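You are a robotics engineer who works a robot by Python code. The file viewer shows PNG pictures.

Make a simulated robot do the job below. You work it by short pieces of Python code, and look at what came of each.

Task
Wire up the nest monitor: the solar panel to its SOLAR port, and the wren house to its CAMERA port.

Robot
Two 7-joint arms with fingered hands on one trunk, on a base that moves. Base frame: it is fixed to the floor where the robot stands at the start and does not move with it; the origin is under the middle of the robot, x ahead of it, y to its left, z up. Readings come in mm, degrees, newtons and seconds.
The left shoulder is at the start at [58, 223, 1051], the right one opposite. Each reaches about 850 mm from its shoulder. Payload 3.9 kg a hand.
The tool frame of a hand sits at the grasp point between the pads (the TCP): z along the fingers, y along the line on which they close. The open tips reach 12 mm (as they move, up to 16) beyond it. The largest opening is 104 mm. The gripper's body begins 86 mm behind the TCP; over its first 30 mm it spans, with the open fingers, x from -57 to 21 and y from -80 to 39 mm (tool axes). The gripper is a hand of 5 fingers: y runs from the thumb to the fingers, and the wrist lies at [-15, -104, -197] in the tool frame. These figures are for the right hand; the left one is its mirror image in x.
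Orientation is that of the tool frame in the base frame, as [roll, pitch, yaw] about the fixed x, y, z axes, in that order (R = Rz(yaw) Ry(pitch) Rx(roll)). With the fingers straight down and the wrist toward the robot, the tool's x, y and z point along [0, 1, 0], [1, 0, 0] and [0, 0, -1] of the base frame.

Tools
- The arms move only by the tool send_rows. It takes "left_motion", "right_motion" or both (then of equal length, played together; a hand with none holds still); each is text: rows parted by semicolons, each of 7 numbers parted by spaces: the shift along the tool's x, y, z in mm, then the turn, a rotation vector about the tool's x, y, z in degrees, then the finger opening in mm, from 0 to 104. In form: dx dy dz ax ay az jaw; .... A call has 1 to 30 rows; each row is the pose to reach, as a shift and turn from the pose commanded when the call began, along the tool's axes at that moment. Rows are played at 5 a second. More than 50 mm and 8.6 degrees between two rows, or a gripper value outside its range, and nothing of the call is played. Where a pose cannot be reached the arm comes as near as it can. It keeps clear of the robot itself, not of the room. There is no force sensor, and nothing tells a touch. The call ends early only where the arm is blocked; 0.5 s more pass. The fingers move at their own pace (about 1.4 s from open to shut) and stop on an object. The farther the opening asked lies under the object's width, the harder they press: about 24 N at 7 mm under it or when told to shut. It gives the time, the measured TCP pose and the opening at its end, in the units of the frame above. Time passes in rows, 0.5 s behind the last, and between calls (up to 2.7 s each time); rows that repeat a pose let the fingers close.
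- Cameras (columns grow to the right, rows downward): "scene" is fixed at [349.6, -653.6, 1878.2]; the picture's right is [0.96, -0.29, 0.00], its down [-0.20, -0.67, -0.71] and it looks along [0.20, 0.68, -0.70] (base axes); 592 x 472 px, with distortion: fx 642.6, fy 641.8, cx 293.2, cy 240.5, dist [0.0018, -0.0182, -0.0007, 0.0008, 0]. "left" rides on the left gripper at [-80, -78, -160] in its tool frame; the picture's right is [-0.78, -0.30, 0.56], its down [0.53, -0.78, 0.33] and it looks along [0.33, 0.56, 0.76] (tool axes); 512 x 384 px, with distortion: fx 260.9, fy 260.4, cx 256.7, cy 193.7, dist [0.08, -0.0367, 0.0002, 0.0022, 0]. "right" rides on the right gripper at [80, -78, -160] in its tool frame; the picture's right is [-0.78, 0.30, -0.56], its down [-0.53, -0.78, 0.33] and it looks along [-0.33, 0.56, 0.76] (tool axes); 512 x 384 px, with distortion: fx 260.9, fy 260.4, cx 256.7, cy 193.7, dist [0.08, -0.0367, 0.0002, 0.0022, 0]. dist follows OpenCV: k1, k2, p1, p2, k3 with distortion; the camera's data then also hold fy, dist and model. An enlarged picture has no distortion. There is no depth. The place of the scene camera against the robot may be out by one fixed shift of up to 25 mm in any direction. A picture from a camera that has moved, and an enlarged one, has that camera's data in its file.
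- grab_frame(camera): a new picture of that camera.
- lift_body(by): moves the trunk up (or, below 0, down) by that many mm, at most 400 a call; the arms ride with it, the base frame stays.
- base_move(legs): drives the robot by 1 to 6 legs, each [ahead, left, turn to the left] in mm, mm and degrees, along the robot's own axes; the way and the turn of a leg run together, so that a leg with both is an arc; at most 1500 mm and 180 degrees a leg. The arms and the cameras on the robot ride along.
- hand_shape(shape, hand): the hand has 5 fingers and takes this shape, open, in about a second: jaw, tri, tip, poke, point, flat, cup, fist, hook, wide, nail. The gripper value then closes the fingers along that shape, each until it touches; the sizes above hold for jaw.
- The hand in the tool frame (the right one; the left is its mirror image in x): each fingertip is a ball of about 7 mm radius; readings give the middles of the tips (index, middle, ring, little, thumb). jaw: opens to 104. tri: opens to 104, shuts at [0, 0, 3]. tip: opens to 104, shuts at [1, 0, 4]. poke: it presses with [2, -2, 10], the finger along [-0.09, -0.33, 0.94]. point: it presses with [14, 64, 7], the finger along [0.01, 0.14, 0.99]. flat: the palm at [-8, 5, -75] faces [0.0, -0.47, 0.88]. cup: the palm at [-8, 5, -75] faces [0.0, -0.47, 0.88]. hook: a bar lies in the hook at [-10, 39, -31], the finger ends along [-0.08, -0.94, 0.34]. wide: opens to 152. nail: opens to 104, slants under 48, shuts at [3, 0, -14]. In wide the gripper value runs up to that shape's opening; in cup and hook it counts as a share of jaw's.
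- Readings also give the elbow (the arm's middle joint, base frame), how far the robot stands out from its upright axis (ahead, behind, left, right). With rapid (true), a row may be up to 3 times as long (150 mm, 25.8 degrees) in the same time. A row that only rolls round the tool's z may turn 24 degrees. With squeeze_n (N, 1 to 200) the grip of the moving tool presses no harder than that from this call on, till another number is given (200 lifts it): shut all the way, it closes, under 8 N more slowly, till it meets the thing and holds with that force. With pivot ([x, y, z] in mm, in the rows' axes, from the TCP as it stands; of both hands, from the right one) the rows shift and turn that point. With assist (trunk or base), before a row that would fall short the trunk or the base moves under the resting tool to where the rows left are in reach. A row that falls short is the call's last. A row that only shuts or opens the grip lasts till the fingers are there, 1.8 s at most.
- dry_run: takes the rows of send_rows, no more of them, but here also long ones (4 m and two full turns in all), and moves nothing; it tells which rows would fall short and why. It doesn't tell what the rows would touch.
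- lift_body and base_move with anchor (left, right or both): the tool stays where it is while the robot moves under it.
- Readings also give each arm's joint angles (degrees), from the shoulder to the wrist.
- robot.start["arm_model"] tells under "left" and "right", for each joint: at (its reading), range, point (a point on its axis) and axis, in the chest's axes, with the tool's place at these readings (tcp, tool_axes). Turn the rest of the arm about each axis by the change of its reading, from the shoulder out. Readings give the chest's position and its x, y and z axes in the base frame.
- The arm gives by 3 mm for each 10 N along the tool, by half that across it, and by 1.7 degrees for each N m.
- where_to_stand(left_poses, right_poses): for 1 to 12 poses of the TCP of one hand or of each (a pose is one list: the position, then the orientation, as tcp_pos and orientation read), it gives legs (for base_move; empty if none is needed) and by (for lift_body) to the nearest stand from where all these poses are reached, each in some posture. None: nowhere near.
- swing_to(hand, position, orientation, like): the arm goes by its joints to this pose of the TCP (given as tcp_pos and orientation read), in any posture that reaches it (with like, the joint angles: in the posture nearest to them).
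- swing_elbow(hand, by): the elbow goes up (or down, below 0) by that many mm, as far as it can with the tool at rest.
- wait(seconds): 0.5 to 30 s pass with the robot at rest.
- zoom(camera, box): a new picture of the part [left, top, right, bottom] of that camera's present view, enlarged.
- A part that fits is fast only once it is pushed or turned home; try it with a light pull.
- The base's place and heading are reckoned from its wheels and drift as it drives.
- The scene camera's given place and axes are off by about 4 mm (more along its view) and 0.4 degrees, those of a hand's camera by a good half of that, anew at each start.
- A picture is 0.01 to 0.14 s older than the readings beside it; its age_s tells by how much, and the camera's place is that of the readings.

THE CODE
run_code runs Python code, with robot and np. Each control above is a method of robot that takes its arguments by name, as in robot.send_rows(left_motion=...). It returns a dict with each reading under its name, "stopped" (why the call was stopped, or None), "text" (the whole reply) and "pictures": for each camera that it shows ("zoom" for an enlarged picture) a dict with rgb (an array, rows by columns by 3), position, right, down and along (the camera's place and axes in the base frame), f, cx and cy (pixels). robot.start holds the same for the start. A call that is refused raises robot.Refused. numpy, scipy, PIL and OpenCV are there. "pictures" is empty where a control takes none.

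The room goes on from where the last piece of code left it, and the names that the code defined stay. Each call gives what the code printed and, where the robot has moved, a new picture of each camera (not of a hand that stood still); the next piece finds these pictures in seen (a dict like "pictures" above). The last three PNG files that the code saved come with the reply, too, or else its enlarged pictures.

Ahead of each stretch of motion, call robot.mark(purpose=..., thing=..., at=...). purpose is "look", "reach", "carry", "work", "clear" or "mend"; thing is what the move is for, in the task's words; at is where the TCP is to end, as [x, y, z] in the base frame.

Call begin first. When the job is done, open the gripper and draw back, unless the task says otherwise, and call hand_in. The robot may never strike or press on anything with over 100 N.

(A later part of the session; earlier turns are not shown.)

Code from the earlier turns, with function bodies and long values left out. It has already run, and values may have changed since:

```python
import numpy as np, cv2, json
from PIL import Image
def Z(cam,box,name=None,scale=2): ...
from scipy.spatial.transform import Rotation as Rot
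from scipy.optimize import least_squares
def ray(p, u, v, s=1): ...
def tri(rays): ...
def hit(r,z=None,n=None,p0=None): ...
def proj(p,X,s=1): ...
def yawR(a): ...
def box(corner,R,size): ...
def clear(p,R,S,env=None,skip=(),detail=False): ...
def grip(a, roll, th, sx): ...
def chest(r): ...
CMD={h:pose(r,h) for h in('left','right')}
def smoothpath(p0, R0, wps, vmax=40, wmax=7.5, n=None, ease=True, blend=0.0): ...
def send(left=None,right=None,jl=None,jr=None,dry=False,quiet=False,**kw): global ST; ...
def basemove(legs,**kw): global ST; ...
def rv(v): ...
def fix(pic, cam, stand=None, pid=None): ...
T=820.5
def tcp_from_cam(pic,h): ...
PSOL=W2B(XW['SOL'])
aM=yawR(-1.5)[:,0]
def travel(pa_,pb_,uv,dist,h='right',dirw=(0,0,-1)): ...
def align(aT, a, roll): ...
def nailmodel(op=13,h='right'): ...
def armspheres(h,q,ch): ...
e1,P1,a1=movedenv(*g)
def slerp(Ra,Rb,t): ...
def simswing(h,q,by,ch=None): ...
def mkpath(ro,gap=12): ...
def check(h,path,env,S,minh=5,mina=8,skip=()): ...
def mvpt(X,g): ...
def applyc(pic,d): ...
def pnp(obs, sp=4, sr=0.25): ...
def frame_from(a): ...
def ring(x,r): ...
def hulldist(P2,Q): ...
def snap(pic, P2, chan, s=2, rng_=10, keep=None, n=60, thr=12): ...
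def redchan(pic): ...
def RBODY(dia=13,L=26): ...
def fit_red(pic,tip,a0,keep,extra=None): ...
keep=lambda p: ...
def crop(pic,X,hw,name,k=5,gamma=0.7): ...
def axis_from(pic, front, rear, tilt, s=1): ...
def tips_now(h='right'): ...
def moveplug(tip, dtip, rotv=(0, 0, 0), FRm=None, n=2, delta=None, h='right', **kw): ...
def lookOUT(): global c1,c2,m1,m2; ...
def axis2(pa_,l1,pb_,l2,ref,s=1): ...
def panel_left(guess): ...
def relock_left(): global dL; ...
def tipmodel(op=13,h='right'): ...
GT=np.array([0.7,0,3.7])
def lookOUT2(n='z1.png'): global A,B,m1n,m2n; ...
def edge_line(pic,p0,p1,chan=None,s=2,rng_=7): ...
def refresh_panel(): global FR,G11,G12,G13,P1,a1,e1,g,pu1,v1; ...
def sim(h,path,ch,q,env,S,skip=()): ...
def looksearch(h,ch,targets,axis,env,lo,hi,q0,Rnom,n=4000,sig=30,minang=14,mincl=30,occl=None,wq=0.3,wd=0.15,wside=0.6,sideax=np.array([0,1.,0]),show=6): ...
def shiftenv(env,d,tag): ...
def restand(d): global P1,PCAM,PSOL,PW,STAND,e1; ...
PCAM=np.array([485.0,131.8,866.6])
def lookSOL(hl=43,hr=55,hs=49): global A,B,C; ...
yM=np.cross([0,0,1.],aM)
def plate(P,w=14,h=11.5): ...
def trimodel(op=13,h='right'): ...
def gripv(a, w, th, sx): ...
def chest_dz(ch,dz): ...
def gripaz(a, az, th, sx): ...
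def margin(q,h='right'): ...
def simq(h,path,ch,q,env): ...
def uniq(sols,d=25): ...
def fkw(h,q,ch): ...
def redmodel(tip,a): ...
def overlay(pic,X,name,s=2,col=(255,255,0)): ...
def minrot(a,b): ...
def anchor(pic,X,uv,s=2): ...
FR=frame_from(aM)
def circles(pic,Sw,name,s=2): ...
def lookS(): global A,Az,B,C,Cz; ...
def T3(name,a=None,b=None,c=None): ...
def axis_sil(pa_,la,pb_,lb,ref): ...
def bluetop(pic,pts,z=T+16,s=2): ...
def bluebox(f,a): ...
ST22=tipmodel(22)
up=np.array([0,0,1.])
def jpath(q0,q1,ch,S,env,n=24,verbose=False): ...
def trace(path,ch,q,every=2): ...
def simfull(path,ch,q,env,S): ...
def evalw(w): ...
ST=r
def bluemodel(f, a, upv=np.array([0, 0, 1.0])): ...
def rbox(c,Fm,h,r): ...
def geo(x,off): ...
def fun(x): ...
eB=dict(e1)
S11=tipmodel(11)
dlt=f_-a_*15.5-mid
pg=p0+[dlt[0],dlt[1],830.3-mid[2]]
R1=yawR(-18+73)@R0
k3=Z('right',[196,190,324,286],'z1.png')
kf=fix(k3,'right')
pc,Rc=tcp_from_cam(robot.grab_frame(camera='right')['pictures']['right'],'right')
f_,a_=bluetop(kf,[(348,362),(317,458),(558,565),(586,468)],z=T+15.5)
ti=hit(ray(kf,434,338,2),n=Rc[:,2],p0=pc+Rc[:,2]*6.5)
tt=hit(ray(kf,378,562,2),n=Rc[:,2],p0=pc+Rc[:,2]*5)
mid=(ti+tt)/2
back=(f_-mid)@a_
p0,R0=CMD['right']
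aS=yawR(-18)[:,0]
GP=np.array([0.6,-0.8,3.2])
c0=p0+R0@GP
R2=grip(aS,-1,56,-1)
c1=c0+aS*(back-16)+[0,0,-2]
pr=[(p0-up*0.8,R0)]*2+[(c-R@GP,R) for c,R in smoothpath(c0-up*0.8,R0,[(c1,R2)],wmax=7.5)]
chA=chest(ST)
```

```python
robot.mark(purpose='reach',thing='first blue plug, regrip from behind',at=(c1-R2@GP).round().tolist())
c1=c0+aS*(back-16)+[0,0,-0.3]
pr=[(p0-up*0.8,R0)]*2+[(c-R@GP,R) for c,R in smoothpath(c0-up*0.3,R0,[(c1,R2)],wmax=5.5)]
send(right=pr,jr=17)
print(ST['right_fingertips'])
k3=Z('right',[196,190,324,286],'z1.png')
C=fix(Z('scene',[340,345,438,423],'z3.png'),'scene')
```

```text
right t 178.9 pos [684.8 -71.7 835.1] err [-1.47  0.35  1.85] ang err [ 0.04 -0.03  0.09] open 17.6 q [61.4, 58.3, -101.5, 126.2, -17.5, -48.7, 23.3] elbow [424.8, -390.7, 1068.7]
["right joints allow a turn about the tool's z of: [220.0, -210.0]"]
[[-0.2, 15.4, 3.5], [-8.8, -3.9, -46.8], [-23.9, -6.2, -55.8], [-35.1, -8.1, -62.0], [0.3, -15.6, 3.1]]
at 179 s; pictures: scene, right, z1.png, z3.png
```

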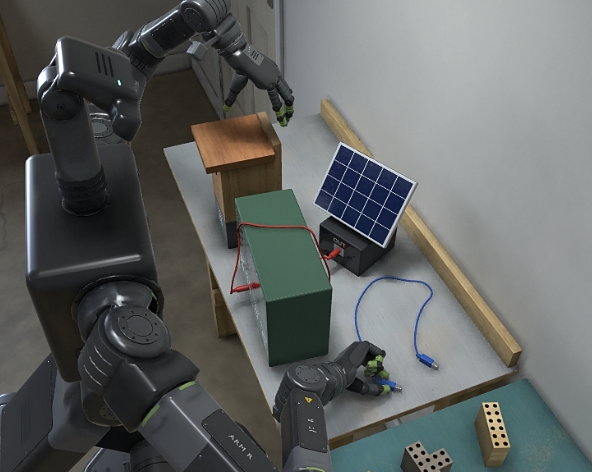

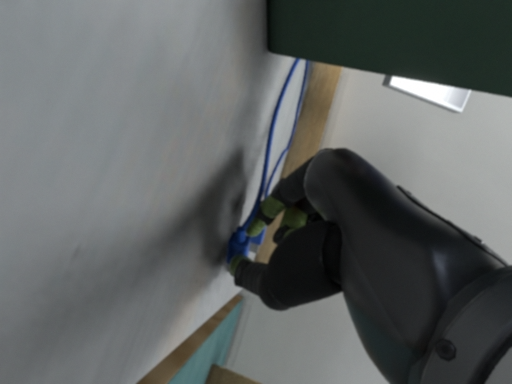

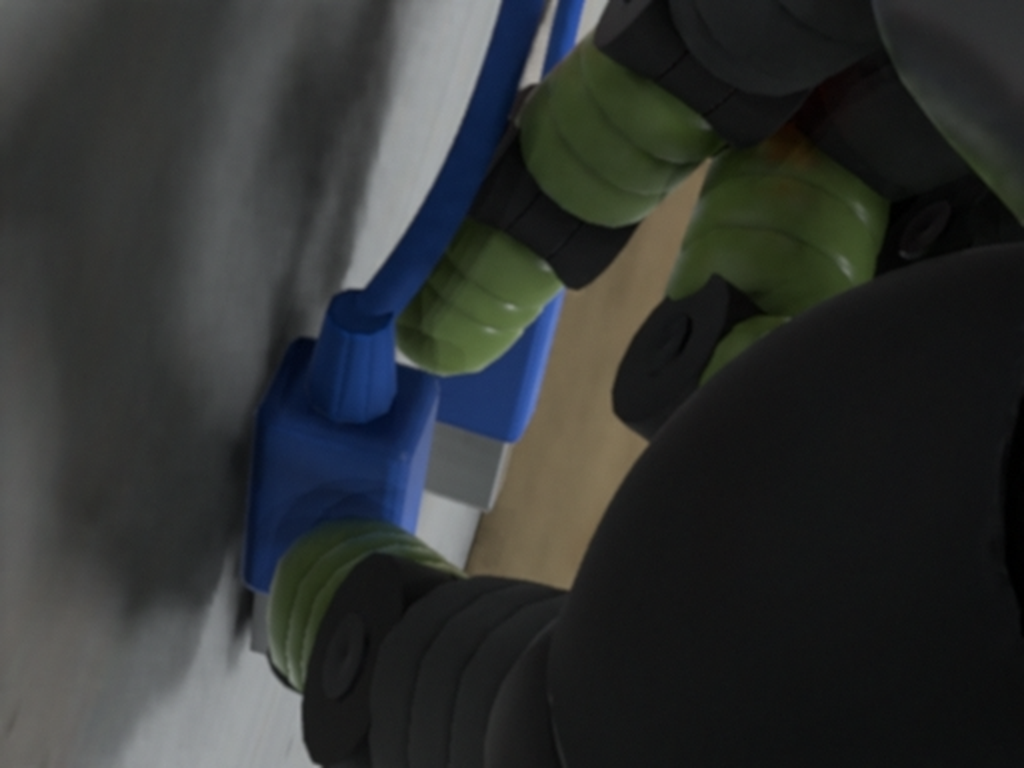

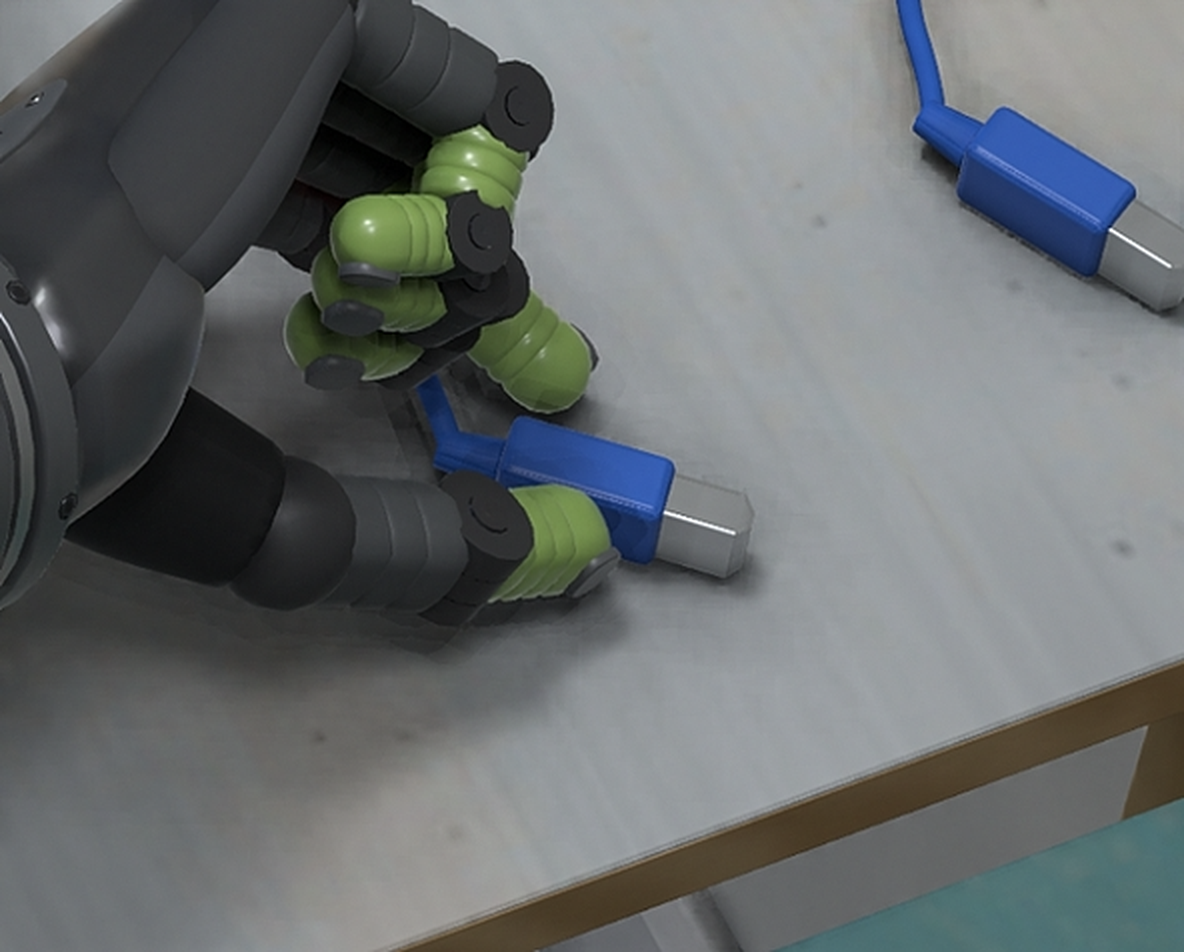

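```python
kf=fix(k3,'right')
f_,a_=bluetop(C,[(503,466),(518,415),(678,460),(661,514)],z=T+15.5)
l_=np.cross(up,a_); rr_=f_-a_*25.3
cor={'rear_top_right':rr_-l_*5.5+up*7.5,'rear_top_left':rr_+l_*5.5+up*7.5,'rear_bot_right':rr_-l_*5.5-up*8,'front_bot_right':f_-l_*5.5-up*8,'rear_bot_left':rr_+l_*5.5-up*8}
print({k:proj(kf,v,2)[0].round().tolist() for k,v in cor.items()})
d_=pnp([(kf,cor[k],np.array(u),2,4.) for k,u in dict(rear_top_right=(410,458),rear_top_left=(445,378),rear_bot_right=(256,412),front_bot_right=(242,588),rear_bot_left=(297,333)).items()],sp=4,sr=0.15); kc=applyc(kf,d_)
ti,e1_=tri([ray(kc,460,310,2),ray(C,550,371,2)]); tt,e2_=tri([ray(kc,360,612,2),ray(C,562,537,2)])
Fm=frame_from(a_); print('index',(ti-f_)@Fm,e1_,'thumb',(tt-f_)@Fm,e2_,'mid',((ti+tt)/2-f_)@Fm, (ti+tt)/2-CMD['right'][0]-CMD['right'][1]@GP)
```

```text
front [696.39 -82.41 836.  ] len 25.0 w 9.7 10.3 yaw -35.9
{'rear_top_right': [446.0, 402.0], 'rear_top_left': [483.0, 318.0], 'rear_bot_right': [279.0, 349.0], 'front_bot_right': [261.0, 533.0], 'rear_bot_left': [323.0, 268.0]}
corr [-8.21  5.01  2.21  0.04  0.    0.04] res [ 0.9  1.2  1.3  0.2 -0.9 -0.2 -1.1 -0.8 -0.3 -0.7]
index [-22.7   16.42   4.99] [0.5, 0.5] thumb [-13.48 -13.64   6.5 ] [0.2, 0.2] mid [-18.09   1.39   5.74] [-5.65  2.89  3.26]
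at 179 s; pictures: none, as the robot has not moved
```

```python
p0,R0=CMD['right']; c0=p0+R0@GP; R1=yawR(-14)@R0; c1=c0+Fm@np.array([2.3,-1.2,-4.4])
pr=[(c-R@GP,R) for c,R in smoothpath(c0,R0,[(c1,R1)],n=4)]; pr+=[pr[-1]]
print(clear(pr[-1][0]+[-3,3,3],R1,ST22[np.linalg.norm(ST22[:,:3],axis=1)>30],eB,skip=('B1',),detail=True))
if check('right',[(p+[-3,3,3],R) for p,R in pr],eB,tipmodel(17),skip=('B1','table'),minh=10): send(right=pr,jr=[17]*4+[0],squeeze_n=12)
print(ST['right_fingertips'])
k3=Z('right',[196,190,324,286],'z1.png')
C=fix(Z('scene',[340,345,438,423],'z3.png'),'scene')
```

```text
{'monitor': (31.0, [9.0, 22.0, -88.0]), 'sbase': (214.7, [9.0, 28.0, -78.0]), 'panel': (214.3, [-28.0, 28.0, -78.0]), 'wren': (362.5, [9.0, 22.0, -88.0]), 'roof': (390.3, [-15.0, -104.0, -197.0]), 'table': (9.8, [3.0, 29.0, -18.0]), 'rail': (219.8, [-45.0, 15.0, -33.0]), 'wall': (244.8, [-45.0, 15.0, -33.0]), 'teal': (72.2, [0.0, -23.0, -26.0]), 'bricks': (91.0, [0.0, -23.0, -26.0]), 'B2': (75.7, [3.0, 29.0, -18.0]), 'red': (218.1, [83.0, -86.0, -168.0])}
check right True n 5 ik True hand (31.0, 'monitor', [9.0, 22.0, -88.0], 2) arm (56.4, 'monitor', 3) margin 18 torso 113.7 q_end [ 58.  50. -99. 126. -15. -69.  26.] elbow [ 446. -362. 1041.]
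right t 182.0 pos [688.3 -73.2 830.5] err [0.45 0.75 1.65] ang err [ 0.08 -0.06  0.27] open 5.6 q [57.6, 50.7, -98.1, 125.6, -15.4, -67.7, 26.0] elbow [446.3, -366.5, 1039.5]
["right joints allow a turn about the tool's z of: [170.0, -210.0]"]
[[1.0, 8.2, 3.5], [-8.2, -2.4, -57.1], [-24.3, -6.3, -63.5], [-35.9, -6.9, -69.3], [-1.2, -12.8, 2.7]]
at 182 s; pictures: scene, right, z1.png, z3.png
```

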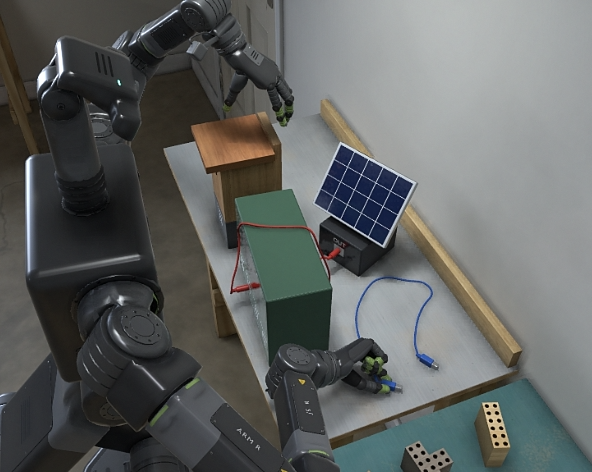

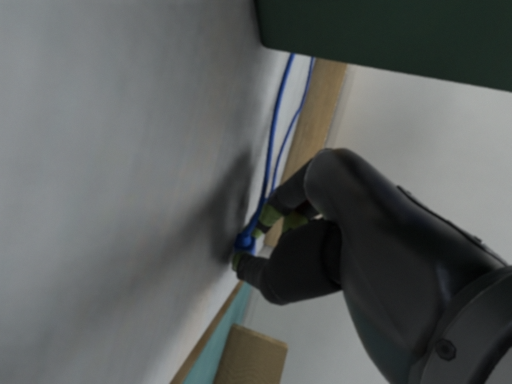

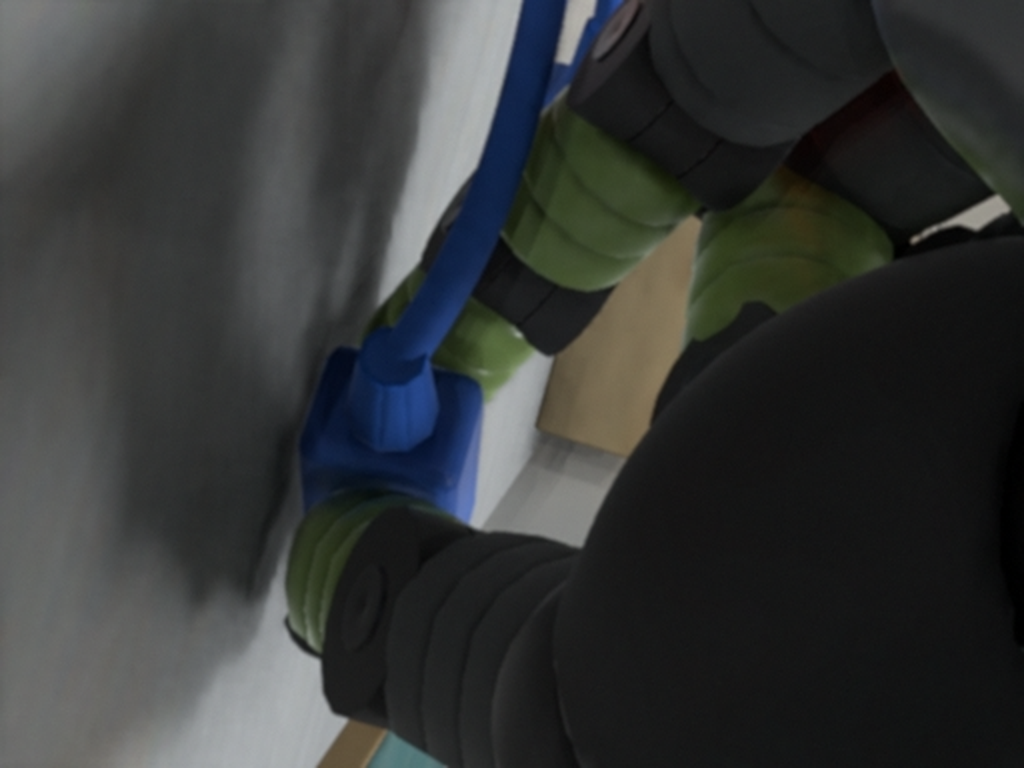

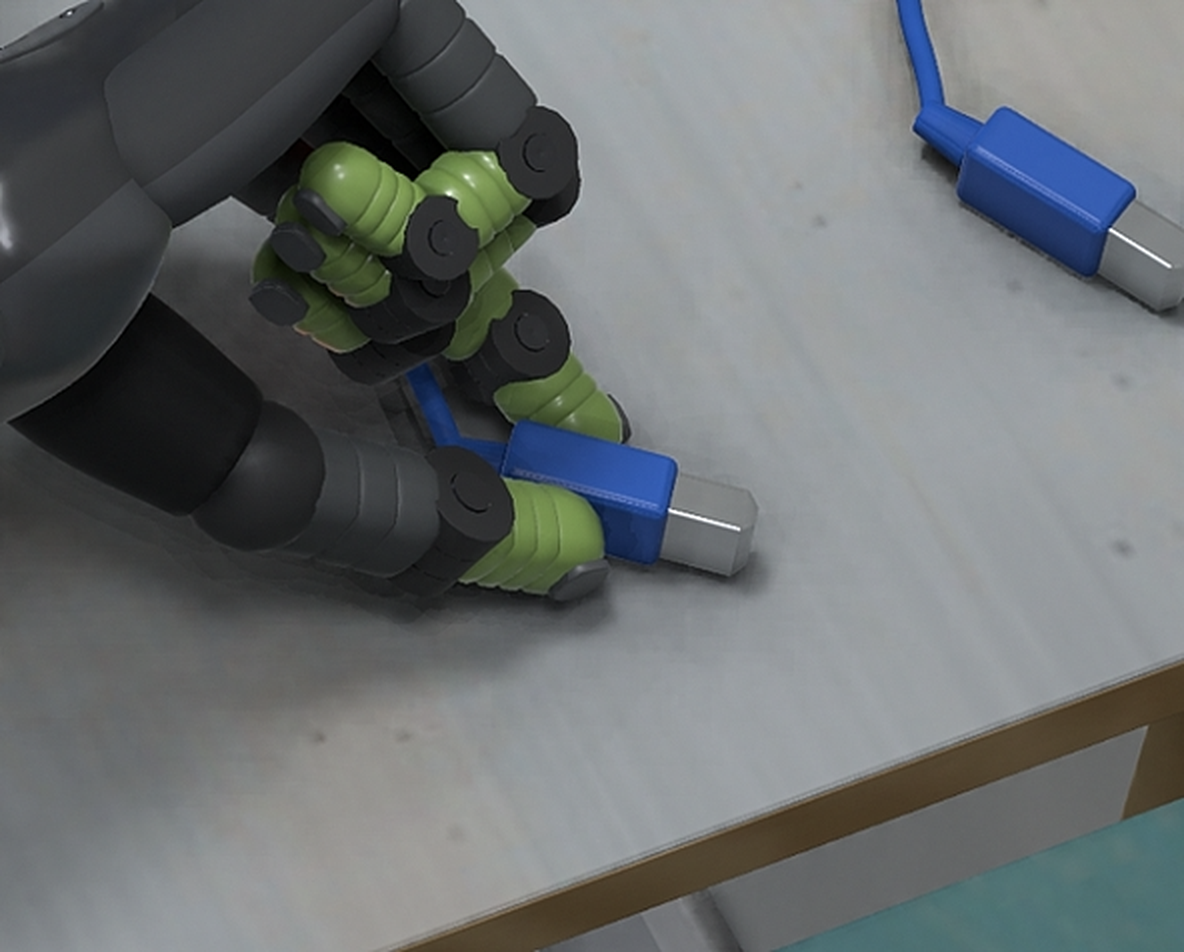

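```python
robot.mark(purpose='carry',thing='blue plug to the CAMERA port of the nest monitor',at=[466,130,867])
p0,R0=CMD['right']; R1=yawR(8)@R0
pr=smoothpath(p0,R0,[(p0+up*12,R0),(p0+[-4,-6,34],R1)],n=4)
SP=np.vstack([S11,[np.r_[GP+np.array([-0.56,0,0.83])*k,8] for k in (-12,0,10,22)]])
legs=np.array([[-190,0,0],[-22,55,0.]]); pe=pr[-1][0]
print([clear(pe+legs[0]*t,R1,SP,e1,skip=('table',))[:2] for t in (0,.3,.6,1)],[clear(pe+legs[0]+legs[1]*t,R1,SP,e1,skip=('table',))[:2] for t in (.5,1)])
if check('right',pr,e1,SP,skip=('table',),minh=10):
    send(right=pr,jr=0,squeeze_n=13)
    r=basemove(legs.tolist())
k3=Z('right',[196,190,324,286],'z1.png')
C=fix(Z('scene',[230,260,470,451],'z3.png'),'scene')
```

```text
[(42.4, 'monitor'), (40.6, 'monitor'), (42.1, 'monitor'), (54.9, 'monitor')] [(33.0, 'monitor'), (17.0, 'monitor')]
check right True n 4 ik True hand (35.2, 'monitor', [9.0, 22.0, -88.0], 0) arm (59.3, 'monitor', 0) margin 14 torso 117.4 q_end [ 63.  58. -98. 130. -11. -57.  21.] elbow [ 424. -391. 1073.]
right t 183.3 pos [682.4 -79.8 865.1] err [-1.45  0.15  2.25] ang err [-0.06  0.01  0.22] open 2.5 q [61.9, 58.3, -97.9, 130.9, -11.4, -57.7, 20.6] elbow [424.0, -390.9, 1074.0]
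["right joints allow a turn about the tool's z of: [190.0, -210.0]"]
time_s: 186.5
left_tcp_pos: [352.8, 447.4, 1148.1]
left_orientation: [-174.5, -2.2, 59.3]
left_opening: 103.5
left_shape: jaw
left_fingertips: [[-5.4, 58.5, 2.7], [11.3, 58.9, 3.6], [28.2, 59.6, -0.5], [42.6, 57.1, -19.0], [-0.3, -58.9, 1.6]]
left_joint angles: [81.6, 75.0, -35.5, 125.7, 101.2, -98.2, 20.6]
left_elbow: [141.4, 691.1, 1168.2]
right_tcp_pos: [468.2, -25.8, 863.3]
right_orientation: [-178.1, 56.1, 157.6]
right_opening: 0.6
right_shape: tip
right_fingertips: [[8.5, 1.6, 3.0], [-8.2, -1.4, -57.2], [-24.2, -4.9, -64.8], [-37.7, -4.2, -71.2], [-10.3, -1.8, -1.7]]
right_joint angles: [61.9, 58.3, -97.9, 130.9, -11.4, -57.8, 20.6]
right_elbow: [209.7, -338.4, 1072.8]
robot x, y, heading: [27.2, 153.8, 0.2]
chest position: [6.7, 153.5, 1171.8]
chest axes: [[0.9991, 0.0042, -0.0417], [-0.0042, 1.0, -0.0008], [0.0417, 0.001, 0.9991]]
at 187 s; pictures: scene, right, left, z1.png, z3.png
```

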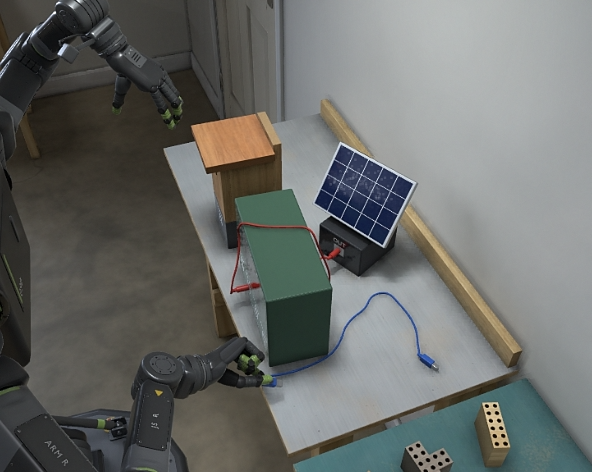

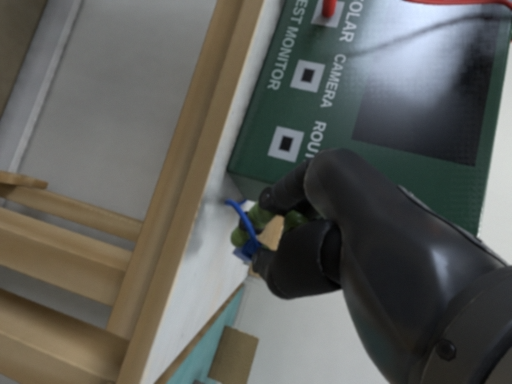

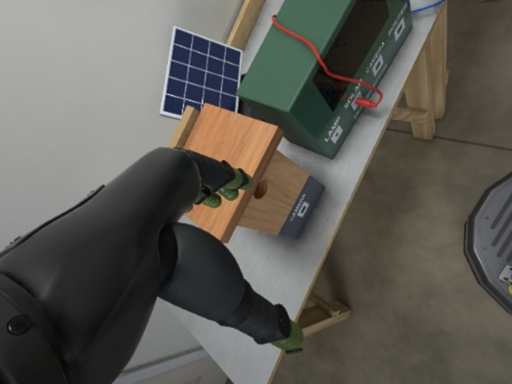

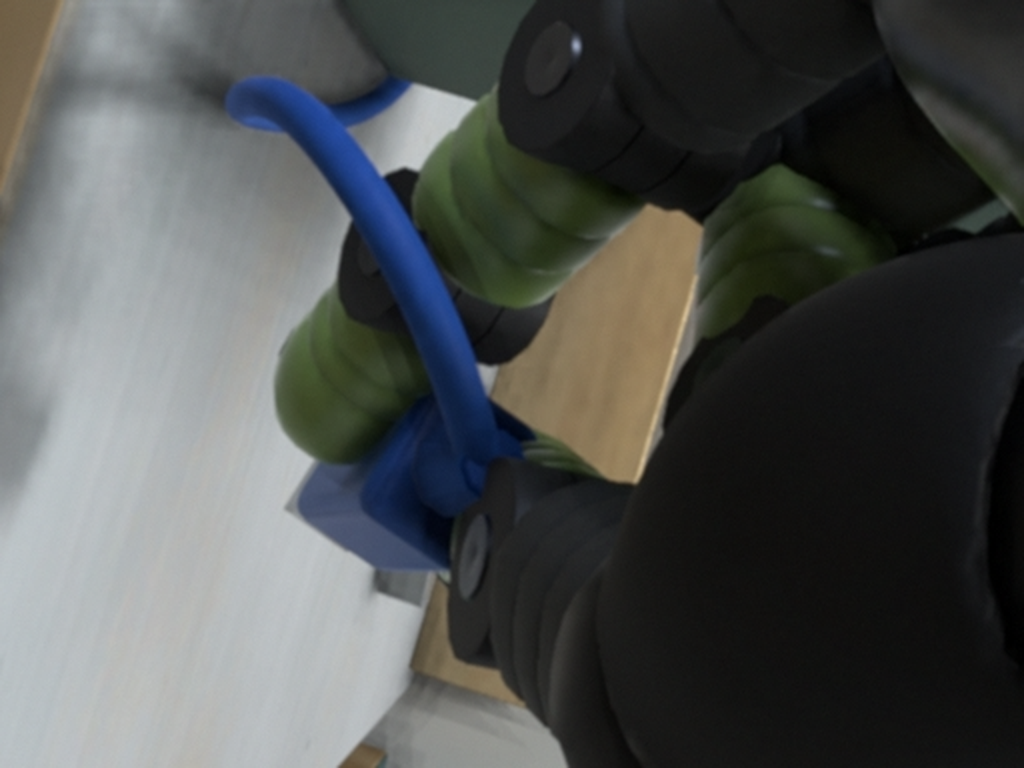

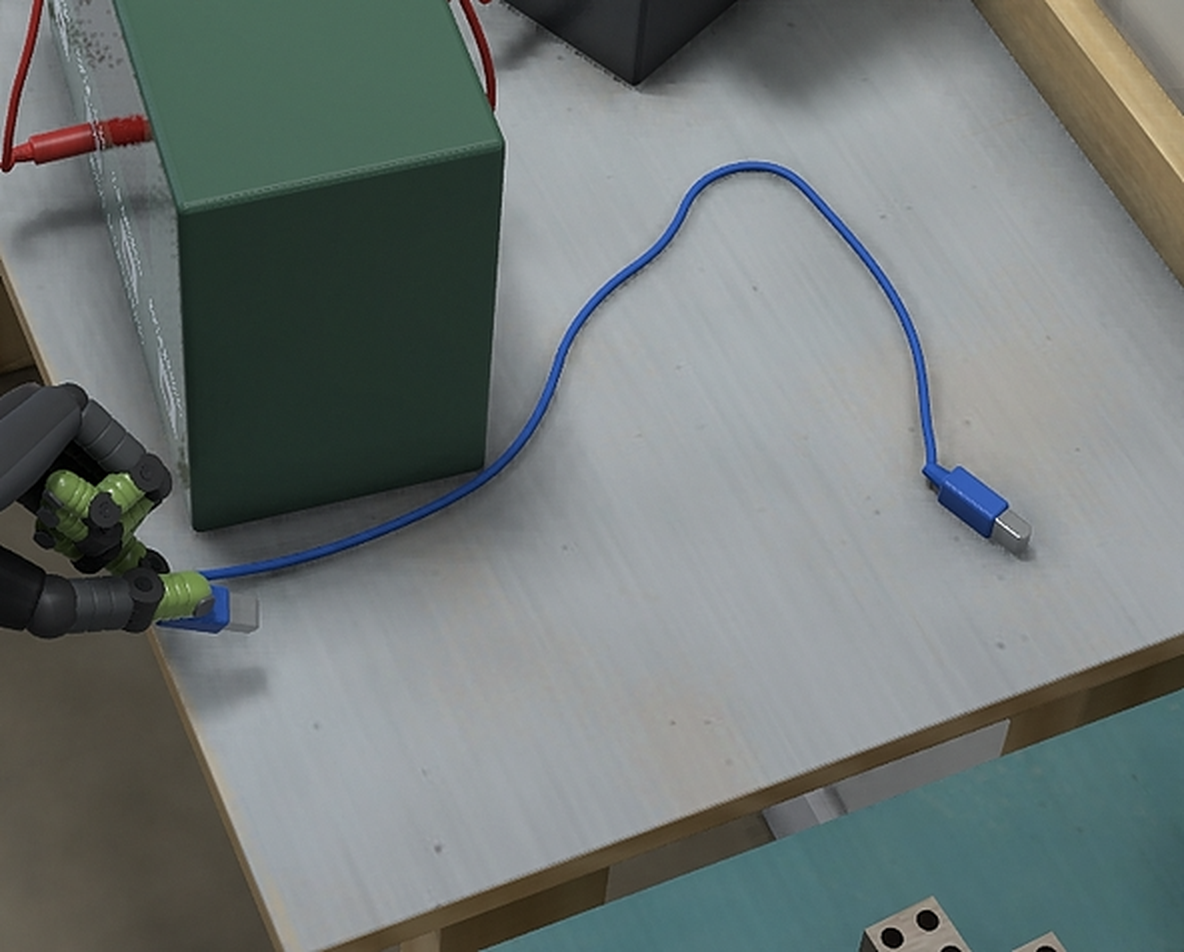

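```python
C=fix(Z('scene',[215,340,313,418]),'scene'); Cz=crop(C,(330,245),100,'z3.png',k=5,gamma=0.8)
k3=Z('right',[200,205,286,269]); Bz=crop(fix(k3,'right'),(256,192),256,'z2.png',k=2,gamma=0.6)
l3=fix(Z('left',[335,25,421,89],'z1.png'),'left')
print(proj(l3,np.array([PSOL,PCAM]),2), tips_now())
```

```text
[[275.01 907.23]
 [518.26 491.93]] [[  7.44   1.11   2.54]
 [ -8.41  -1.91 -58.37]
 [-25.55  -4.95 -65.35]
 [-37.41  -4.82 -71.32]
 [-10.35  -1.9   -1.37]]
at 187 s; pictures: scene, z3.png, z2.png, z1.png
```

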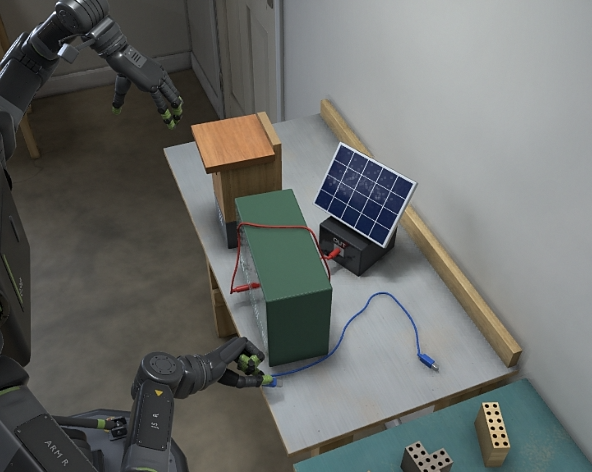

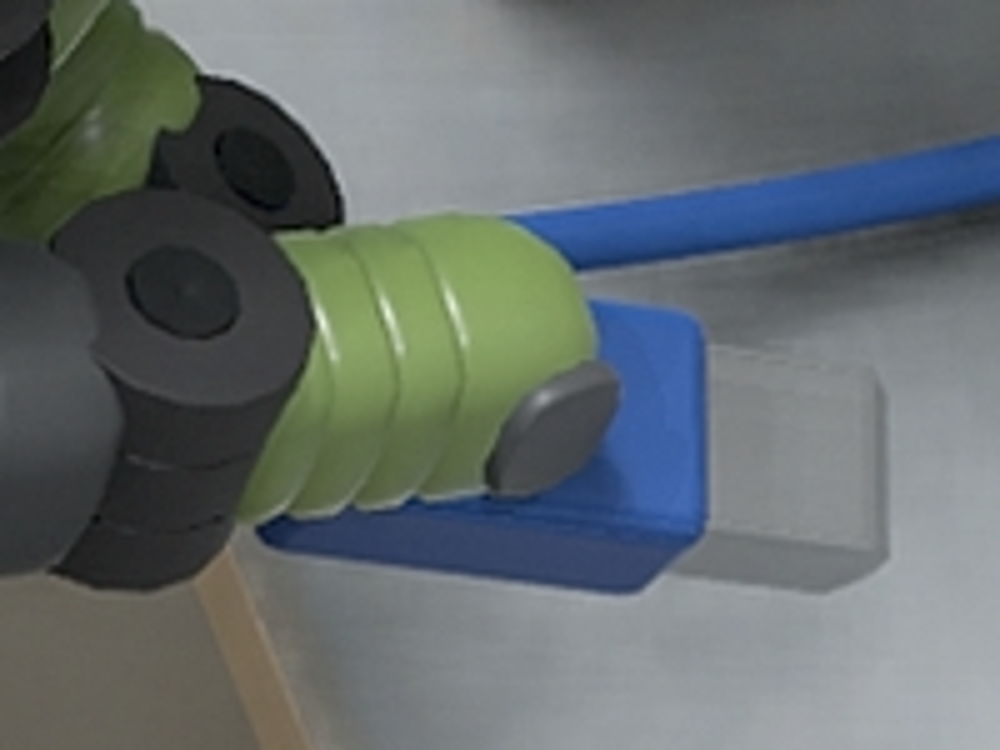

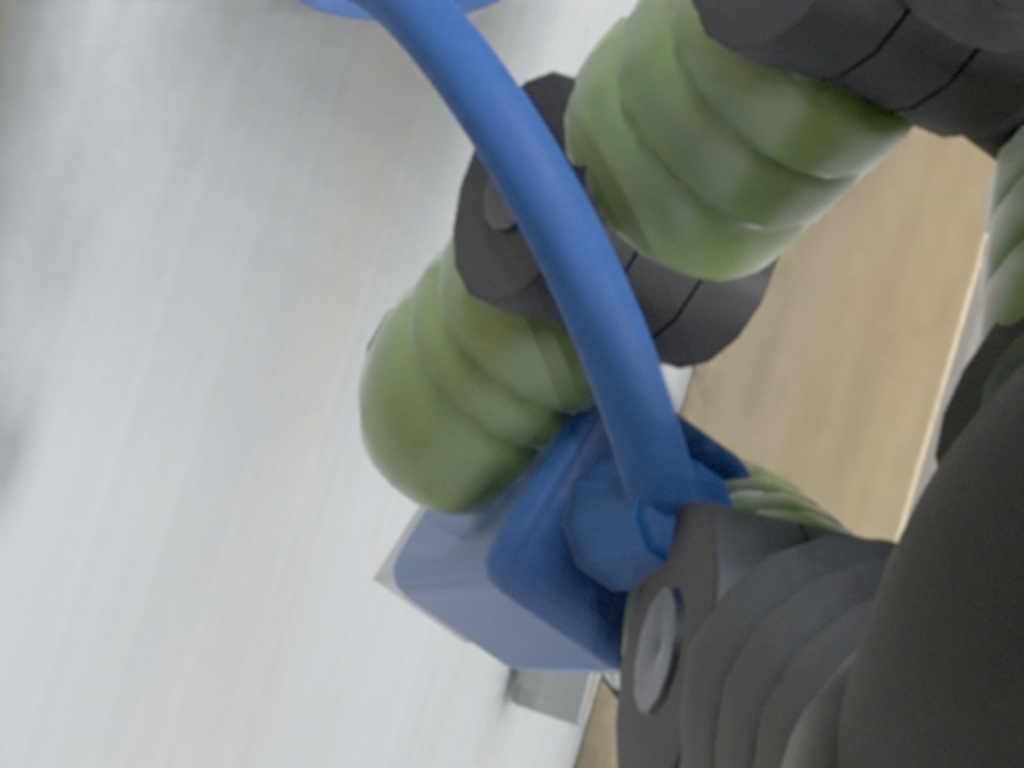

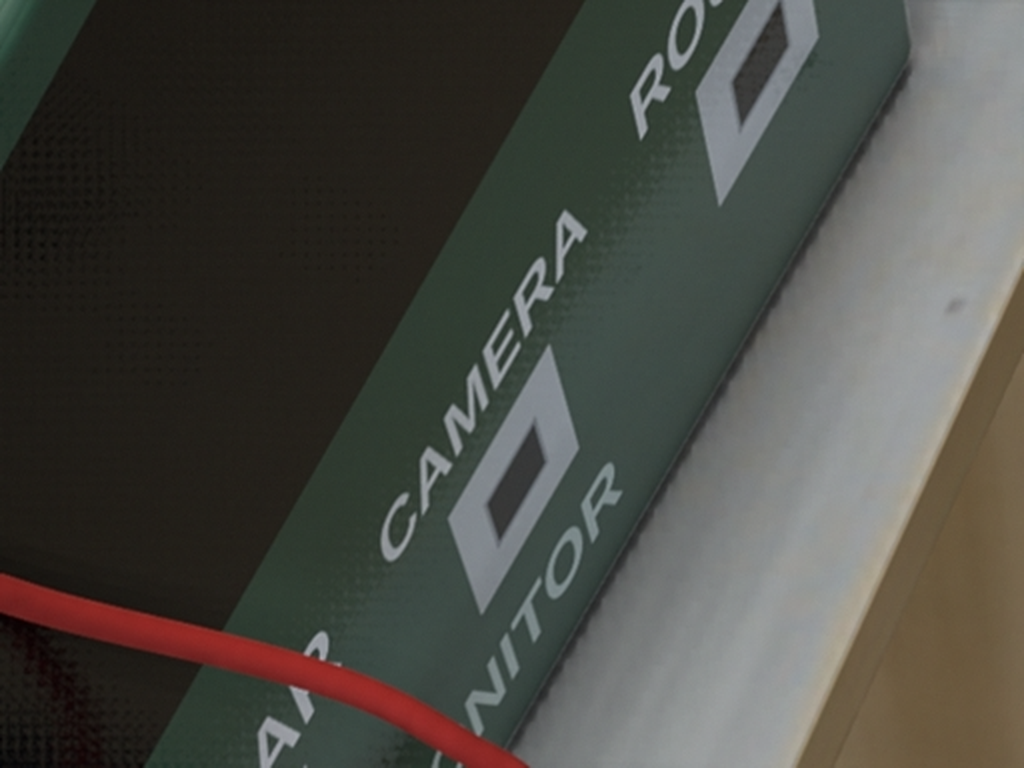

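```python
BODY=rbox(np.array([-12.8,0,0]),np.eye(3),(12.8,7.8,5.5),1.2)
METAL=np.vstack([rbox(np.array([4.0,0,0]),np.eye(3),(7.0,6.2,3.7),0.5),rbox(np.array([12.4,0,0]),np.eye(3),(0.8,4.4,1.9),0.3)])
EDG=[]
for s1_ in(-1,1):
    for s2_ in(-1,1):
        EDG+=[(x,7.4*s1_,5.1*s2_) for x in np.linspace(-25.2,-0.4,12)]+[(x,6.1*s1_,3.6*s2_) for x in np.linspace(0,11,6)]
    for x,hw_,hn in((-25.2,7.4,5.1),(-0.4,7.4,5.1),(11,6.1,3.6),(13.2,4.3,1.8)):
        EDG+=[(x,hw_*t,hn*s1_) for t in np.linspace(-1,1,8)]+[(x,hw_*s1_,hn*t) for t in np.linspace(-1,1,6)]
EDG=np.array(EDG+[(-37,0,0)])
def fitblue(views,f0,F0,sig=1.5):
    # views: (pic, scale, body outline, metal outline, [(model point, pixel)], sigma of a camera shift)
    def fun(x):
        f=f0+x[:3]; Fm=rv(x[3:6])@F0; out=[]
        for i,(pic,s,bo,me,pts,sg) in enumerate(views):
            o=x[6+3*i:9+3*i]; k=pic['f']*s/np.linalg.norm(f-pic['position'])*0.2
            if bo: out.append(hulldist(proj(pic,f+o+BODY@Fm.T,s),np.array(bo,float))/k)
            if me: out.append(hulldist(proj(pic,f+o+METAL@Fm.T,s),np.array(me,float))/k)
            for X_,u in pts: out.append((proj(pic,f+o+Fm@np.array(X_,float),s)[0]-u)/k/2)
            out.append(o/max(sg,1e-3))
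        return np.concatenate(out)
    s_=least_squares(fun,np.zeros(6+3*len(views)),loss='soft_l1',diff_step=None,x_scale=1.0); x=s_.x
    sd=np.sqrt(np.diag(np.linalg.pinv(s_.jac.T@s_.jac)))[:6]
    f=f0+x[:3]; Fm=rv(x[3:6])@F0; print('rms',np.sqrt((s_.fun**2).mean()).round(2),'sd',sd.round(1),'shifts',x[6:].round(1))
    return f,Fm,x[6:].reshape(-1,3)
def ypr(Fm,ref): return Rot.from_matrix(ref.T@Fm).as_euler('ZYX',degrees=True).round(1)
p0,R0=CMD['right']
f0=p0+R0@np.array([-1,0,17.]); F0=yawR(-22)@rv(np.array([0,0,0.]))
views=[(Cz,1,[(600,300),(690,312),(706,335),(707,430),(706,530),(640,590),(450,572),(270,549),(258,530)],[(720,346),(800,355),(872,366),(886,390),(888,470),(889,555),(828,594),(750,586),(690,578)],[((-0.4,-7.4,5.1),(700,533))],0.01),
       (Bz,1,[(394,575),(402,591),(460,632),(515,668),(600,669),(412,540),(742,466),(705,436)],[(375,578),(395,546)],[((-25.2,-7.4,-5.1),(490,570))],5)]
fb,Fb,sh=fitblue(views,f0,F0); print(fb,ypr(Fb,np.eye(3)),'in tool',(R0.T@Fb).round(2))
overlay(Cz,fb+EDG@Fb.T,'z3.png',1); overlay(Bz,fb+sh[1]+EDG@Fb.T,'z2.png',1)
print('front in tool (camera based)',(fb+sh[1]-tcp_from_cam(k3,'right')[0])@R0)
```

```text
rms 1.11 sd [0.6 2.5 4.1 1.4 0.7 0.5] shifts [-0.   0.   0.  11.6 -7.3 -1.9]
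[480.89 -28.21 858.09] [-10.   23.9  17.3] in tool [[-0.16 -0.18 -0.97]
 [ 0.23  0.95 -0.21]
 [ 0.96 -0.26 -0.11]]
front in tool (camera based) [-7.34  1.86 26.06]
at 187 s; pictures: z3.png, z2.png
```

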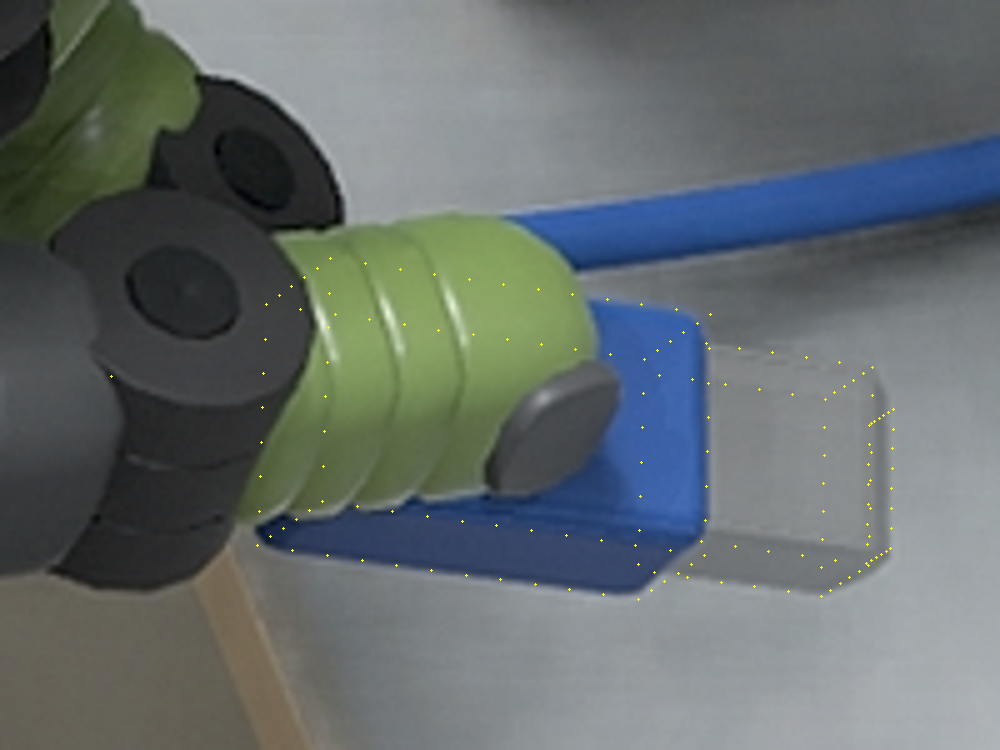

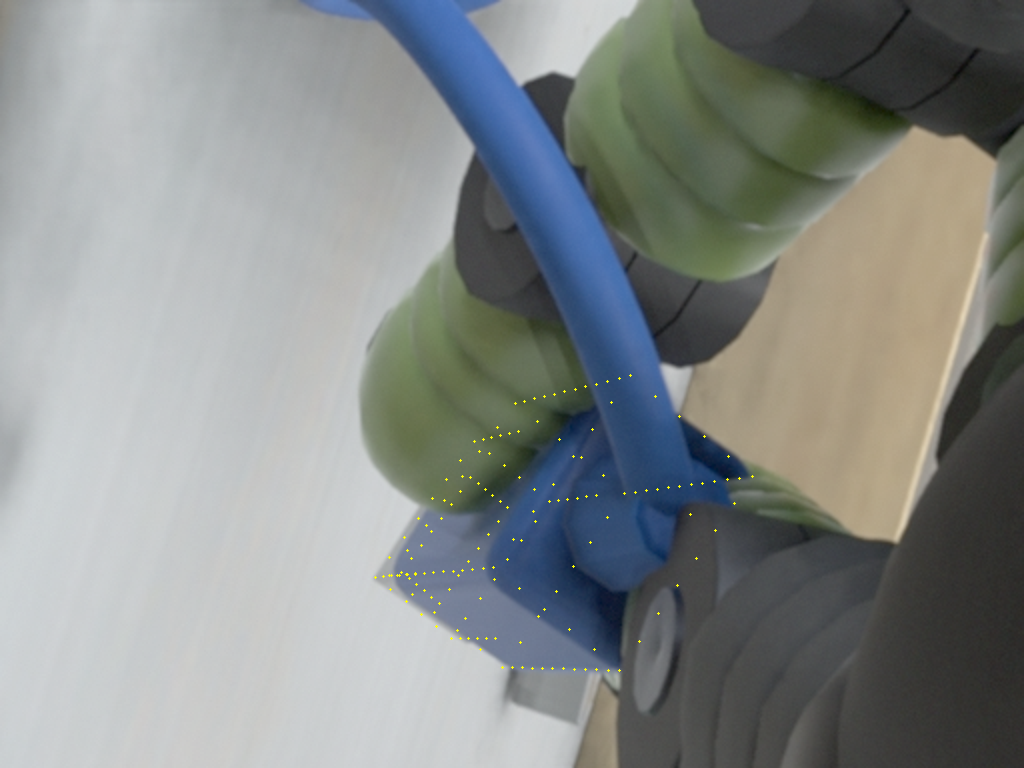

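```python
print(hit(ray(l3,515,482,2),866.7)-PCAM)
kw=fix(Z('right',[240,40,380,180],'z2.png'),'right'); print(proj(kw,np.array([PCAM,PCAM-yM*69]),2))
FT=R0.T@Fb; Ri=FR@FT.T; frontT=np.array([-1.5,-0.4,0.6])+FT[:,0]*14
Ssk=S11.copy(); Ssk[:,0]+=np.where((Ssk[:,1]>5)&(np.abs(Ssk[:,0]-3)<7)&(Ssk[:,2]>-70),8*(Ssk[:,2]+78)/82,0)-np.where((Ssk[:,1]<-5)&(np.abs(Ssk[:,0])<2.1)&(Ssk[:,2]>-70),10*(Ssk[:,2]+88)/90,0)
SP=np.vstack([Ssk,[np.r_[frontT+FT[:,0]*k,7] for k in (-20,-8,6)]])
eR=dict(e1); eR['redplug']=box(PSOL+[-46,-9,-8],np.eye(3),(46,18,16)); eR['redcable']=box(PSOL+[-52,-14,0],np.eye(3),(16,30,70))
pi=PCAM-Ri@frontT
print(clear(pi,Ri,Ssk,eR,detail=True))
pr=smoothpath(p0,R0,[(np.array([432,5,870.]),slerp(R0,Ri,0.6)),(np.array([425,90,872.]),Ri),(pi-aM*42,Ri),(pi-aM*24,Ri)],vmax=25,blend=1)
check('right',pr,eR,SP)
```

```text
[ 1.3 -1.4  0.1]
[[516.62 157.06]
 [399.02 535.2 ]]
{'monitor': (3.1, [9.0, 11.0, 5.0]), 'sbase': (239.7, [9.0, 23.0, -9.0]), 'panel': (269.5, [-29.0, 23.0, -32.0]), 'wren': (176.9, [-28.0, 28.0, -78.0]), 'roof': (210.3, [-46.0, 18.0, -74.0]), 'table': (23.5, [8.0, 33.0, -34.0]), 'rail': (419.1, [9.0, 11.0, 5.0]), 'wall': (445.0, [9.0, 11.0, 5.0]), 'teal': (292.9, [-8.0, -18.0, -16.0]), 'bricks': (342.0, [-10.0, -11.0, 3.0]), 'redplug': (7.4, [-11.0, 29.0, -45.0]), 'redcable': (1.8, [-11.0, 29.0, -45.0])}
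check right True n 10 ik True hand (7.8, 'redcable', [-12.0, 29.0, -29.0], 9) arm (172.6, 'redcable', 9) margin 11 torso 38.5 q_end [  53.   27. -104.  120.  -35.  -79.   -0.] elbow [ 277. -200.  979.]
at 187 s; pictures: z2.png
```

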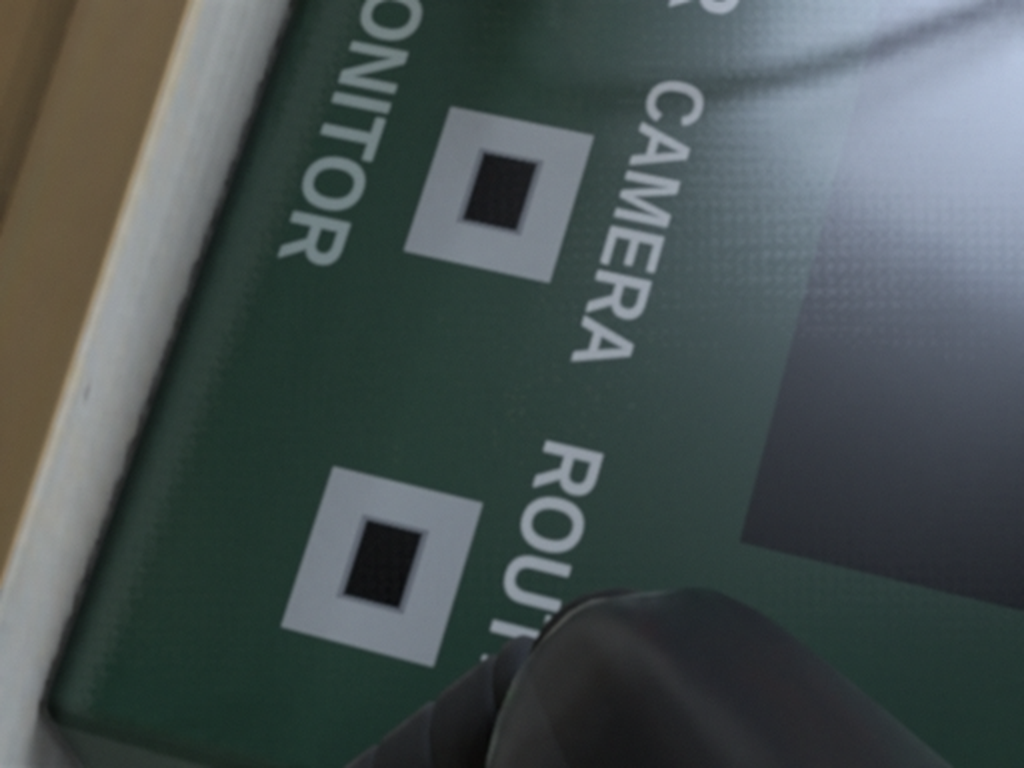

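```python
import inspect, time
ps=robot.grab_frame(camera='scene')['pictures']['scene']
pl=robot.grab_frame(camera='left')['pictures']['left']
prr=robot.grab_frame(camera='right')['pictures']['right']
for p,n in ((ps,'s.png'),(pl,'l.png'),(prr,'r.png')):
    Image.fromarray(p['rgb']).resize((p['rgb'].shape[1]*2,p['rgb'].shape[0]*2),Image.LANCZOS).save(n)
for p,R in pr: print(p.round(1), Rot.from_matrix(R).as_euler('xyz',degrees=True).round(1))
print(check('right',pr,eR,SP))
```

```text
[461.3 -19.9 864.6] [-175.9   59.2  160.8]
[447.5  -8.2 867.1] [-169.5   65.2  169.2]
[436.8   6.8 869.2] [-160.6   70.   179.8]
[430.6  26.5 870.4] [-150.2   73.  -168.5]
[428.3  50.1 871.1] [-139.7   74.8 -157. ]
[426.6  74.1 871.3] [-128.3   75.8 -144.7]
[426.4  98.  870.1] [-120.8   76.1 -136.7]
[429.7 119.6 867.6] [-118.3   76.2 -134.1]
[438.6 135.8 865.1] [-118.3   76.2 -134.1]
[447.  135.6 865.1] [-118.3   76.2 -134.1]
check right True n 10 ik True hand (7.8, 'redcable', [-12.0, 29.0, -29.0], 9) arm (172.6, 'redcable', 9) margin 11 torso 38.5 q_end [  53.   27. -104.  120.  -35.  -79.   -0.] elbow [ 277. -200.  979.]
True
at 187 s; pictures: s.png, l.png, r.png
```

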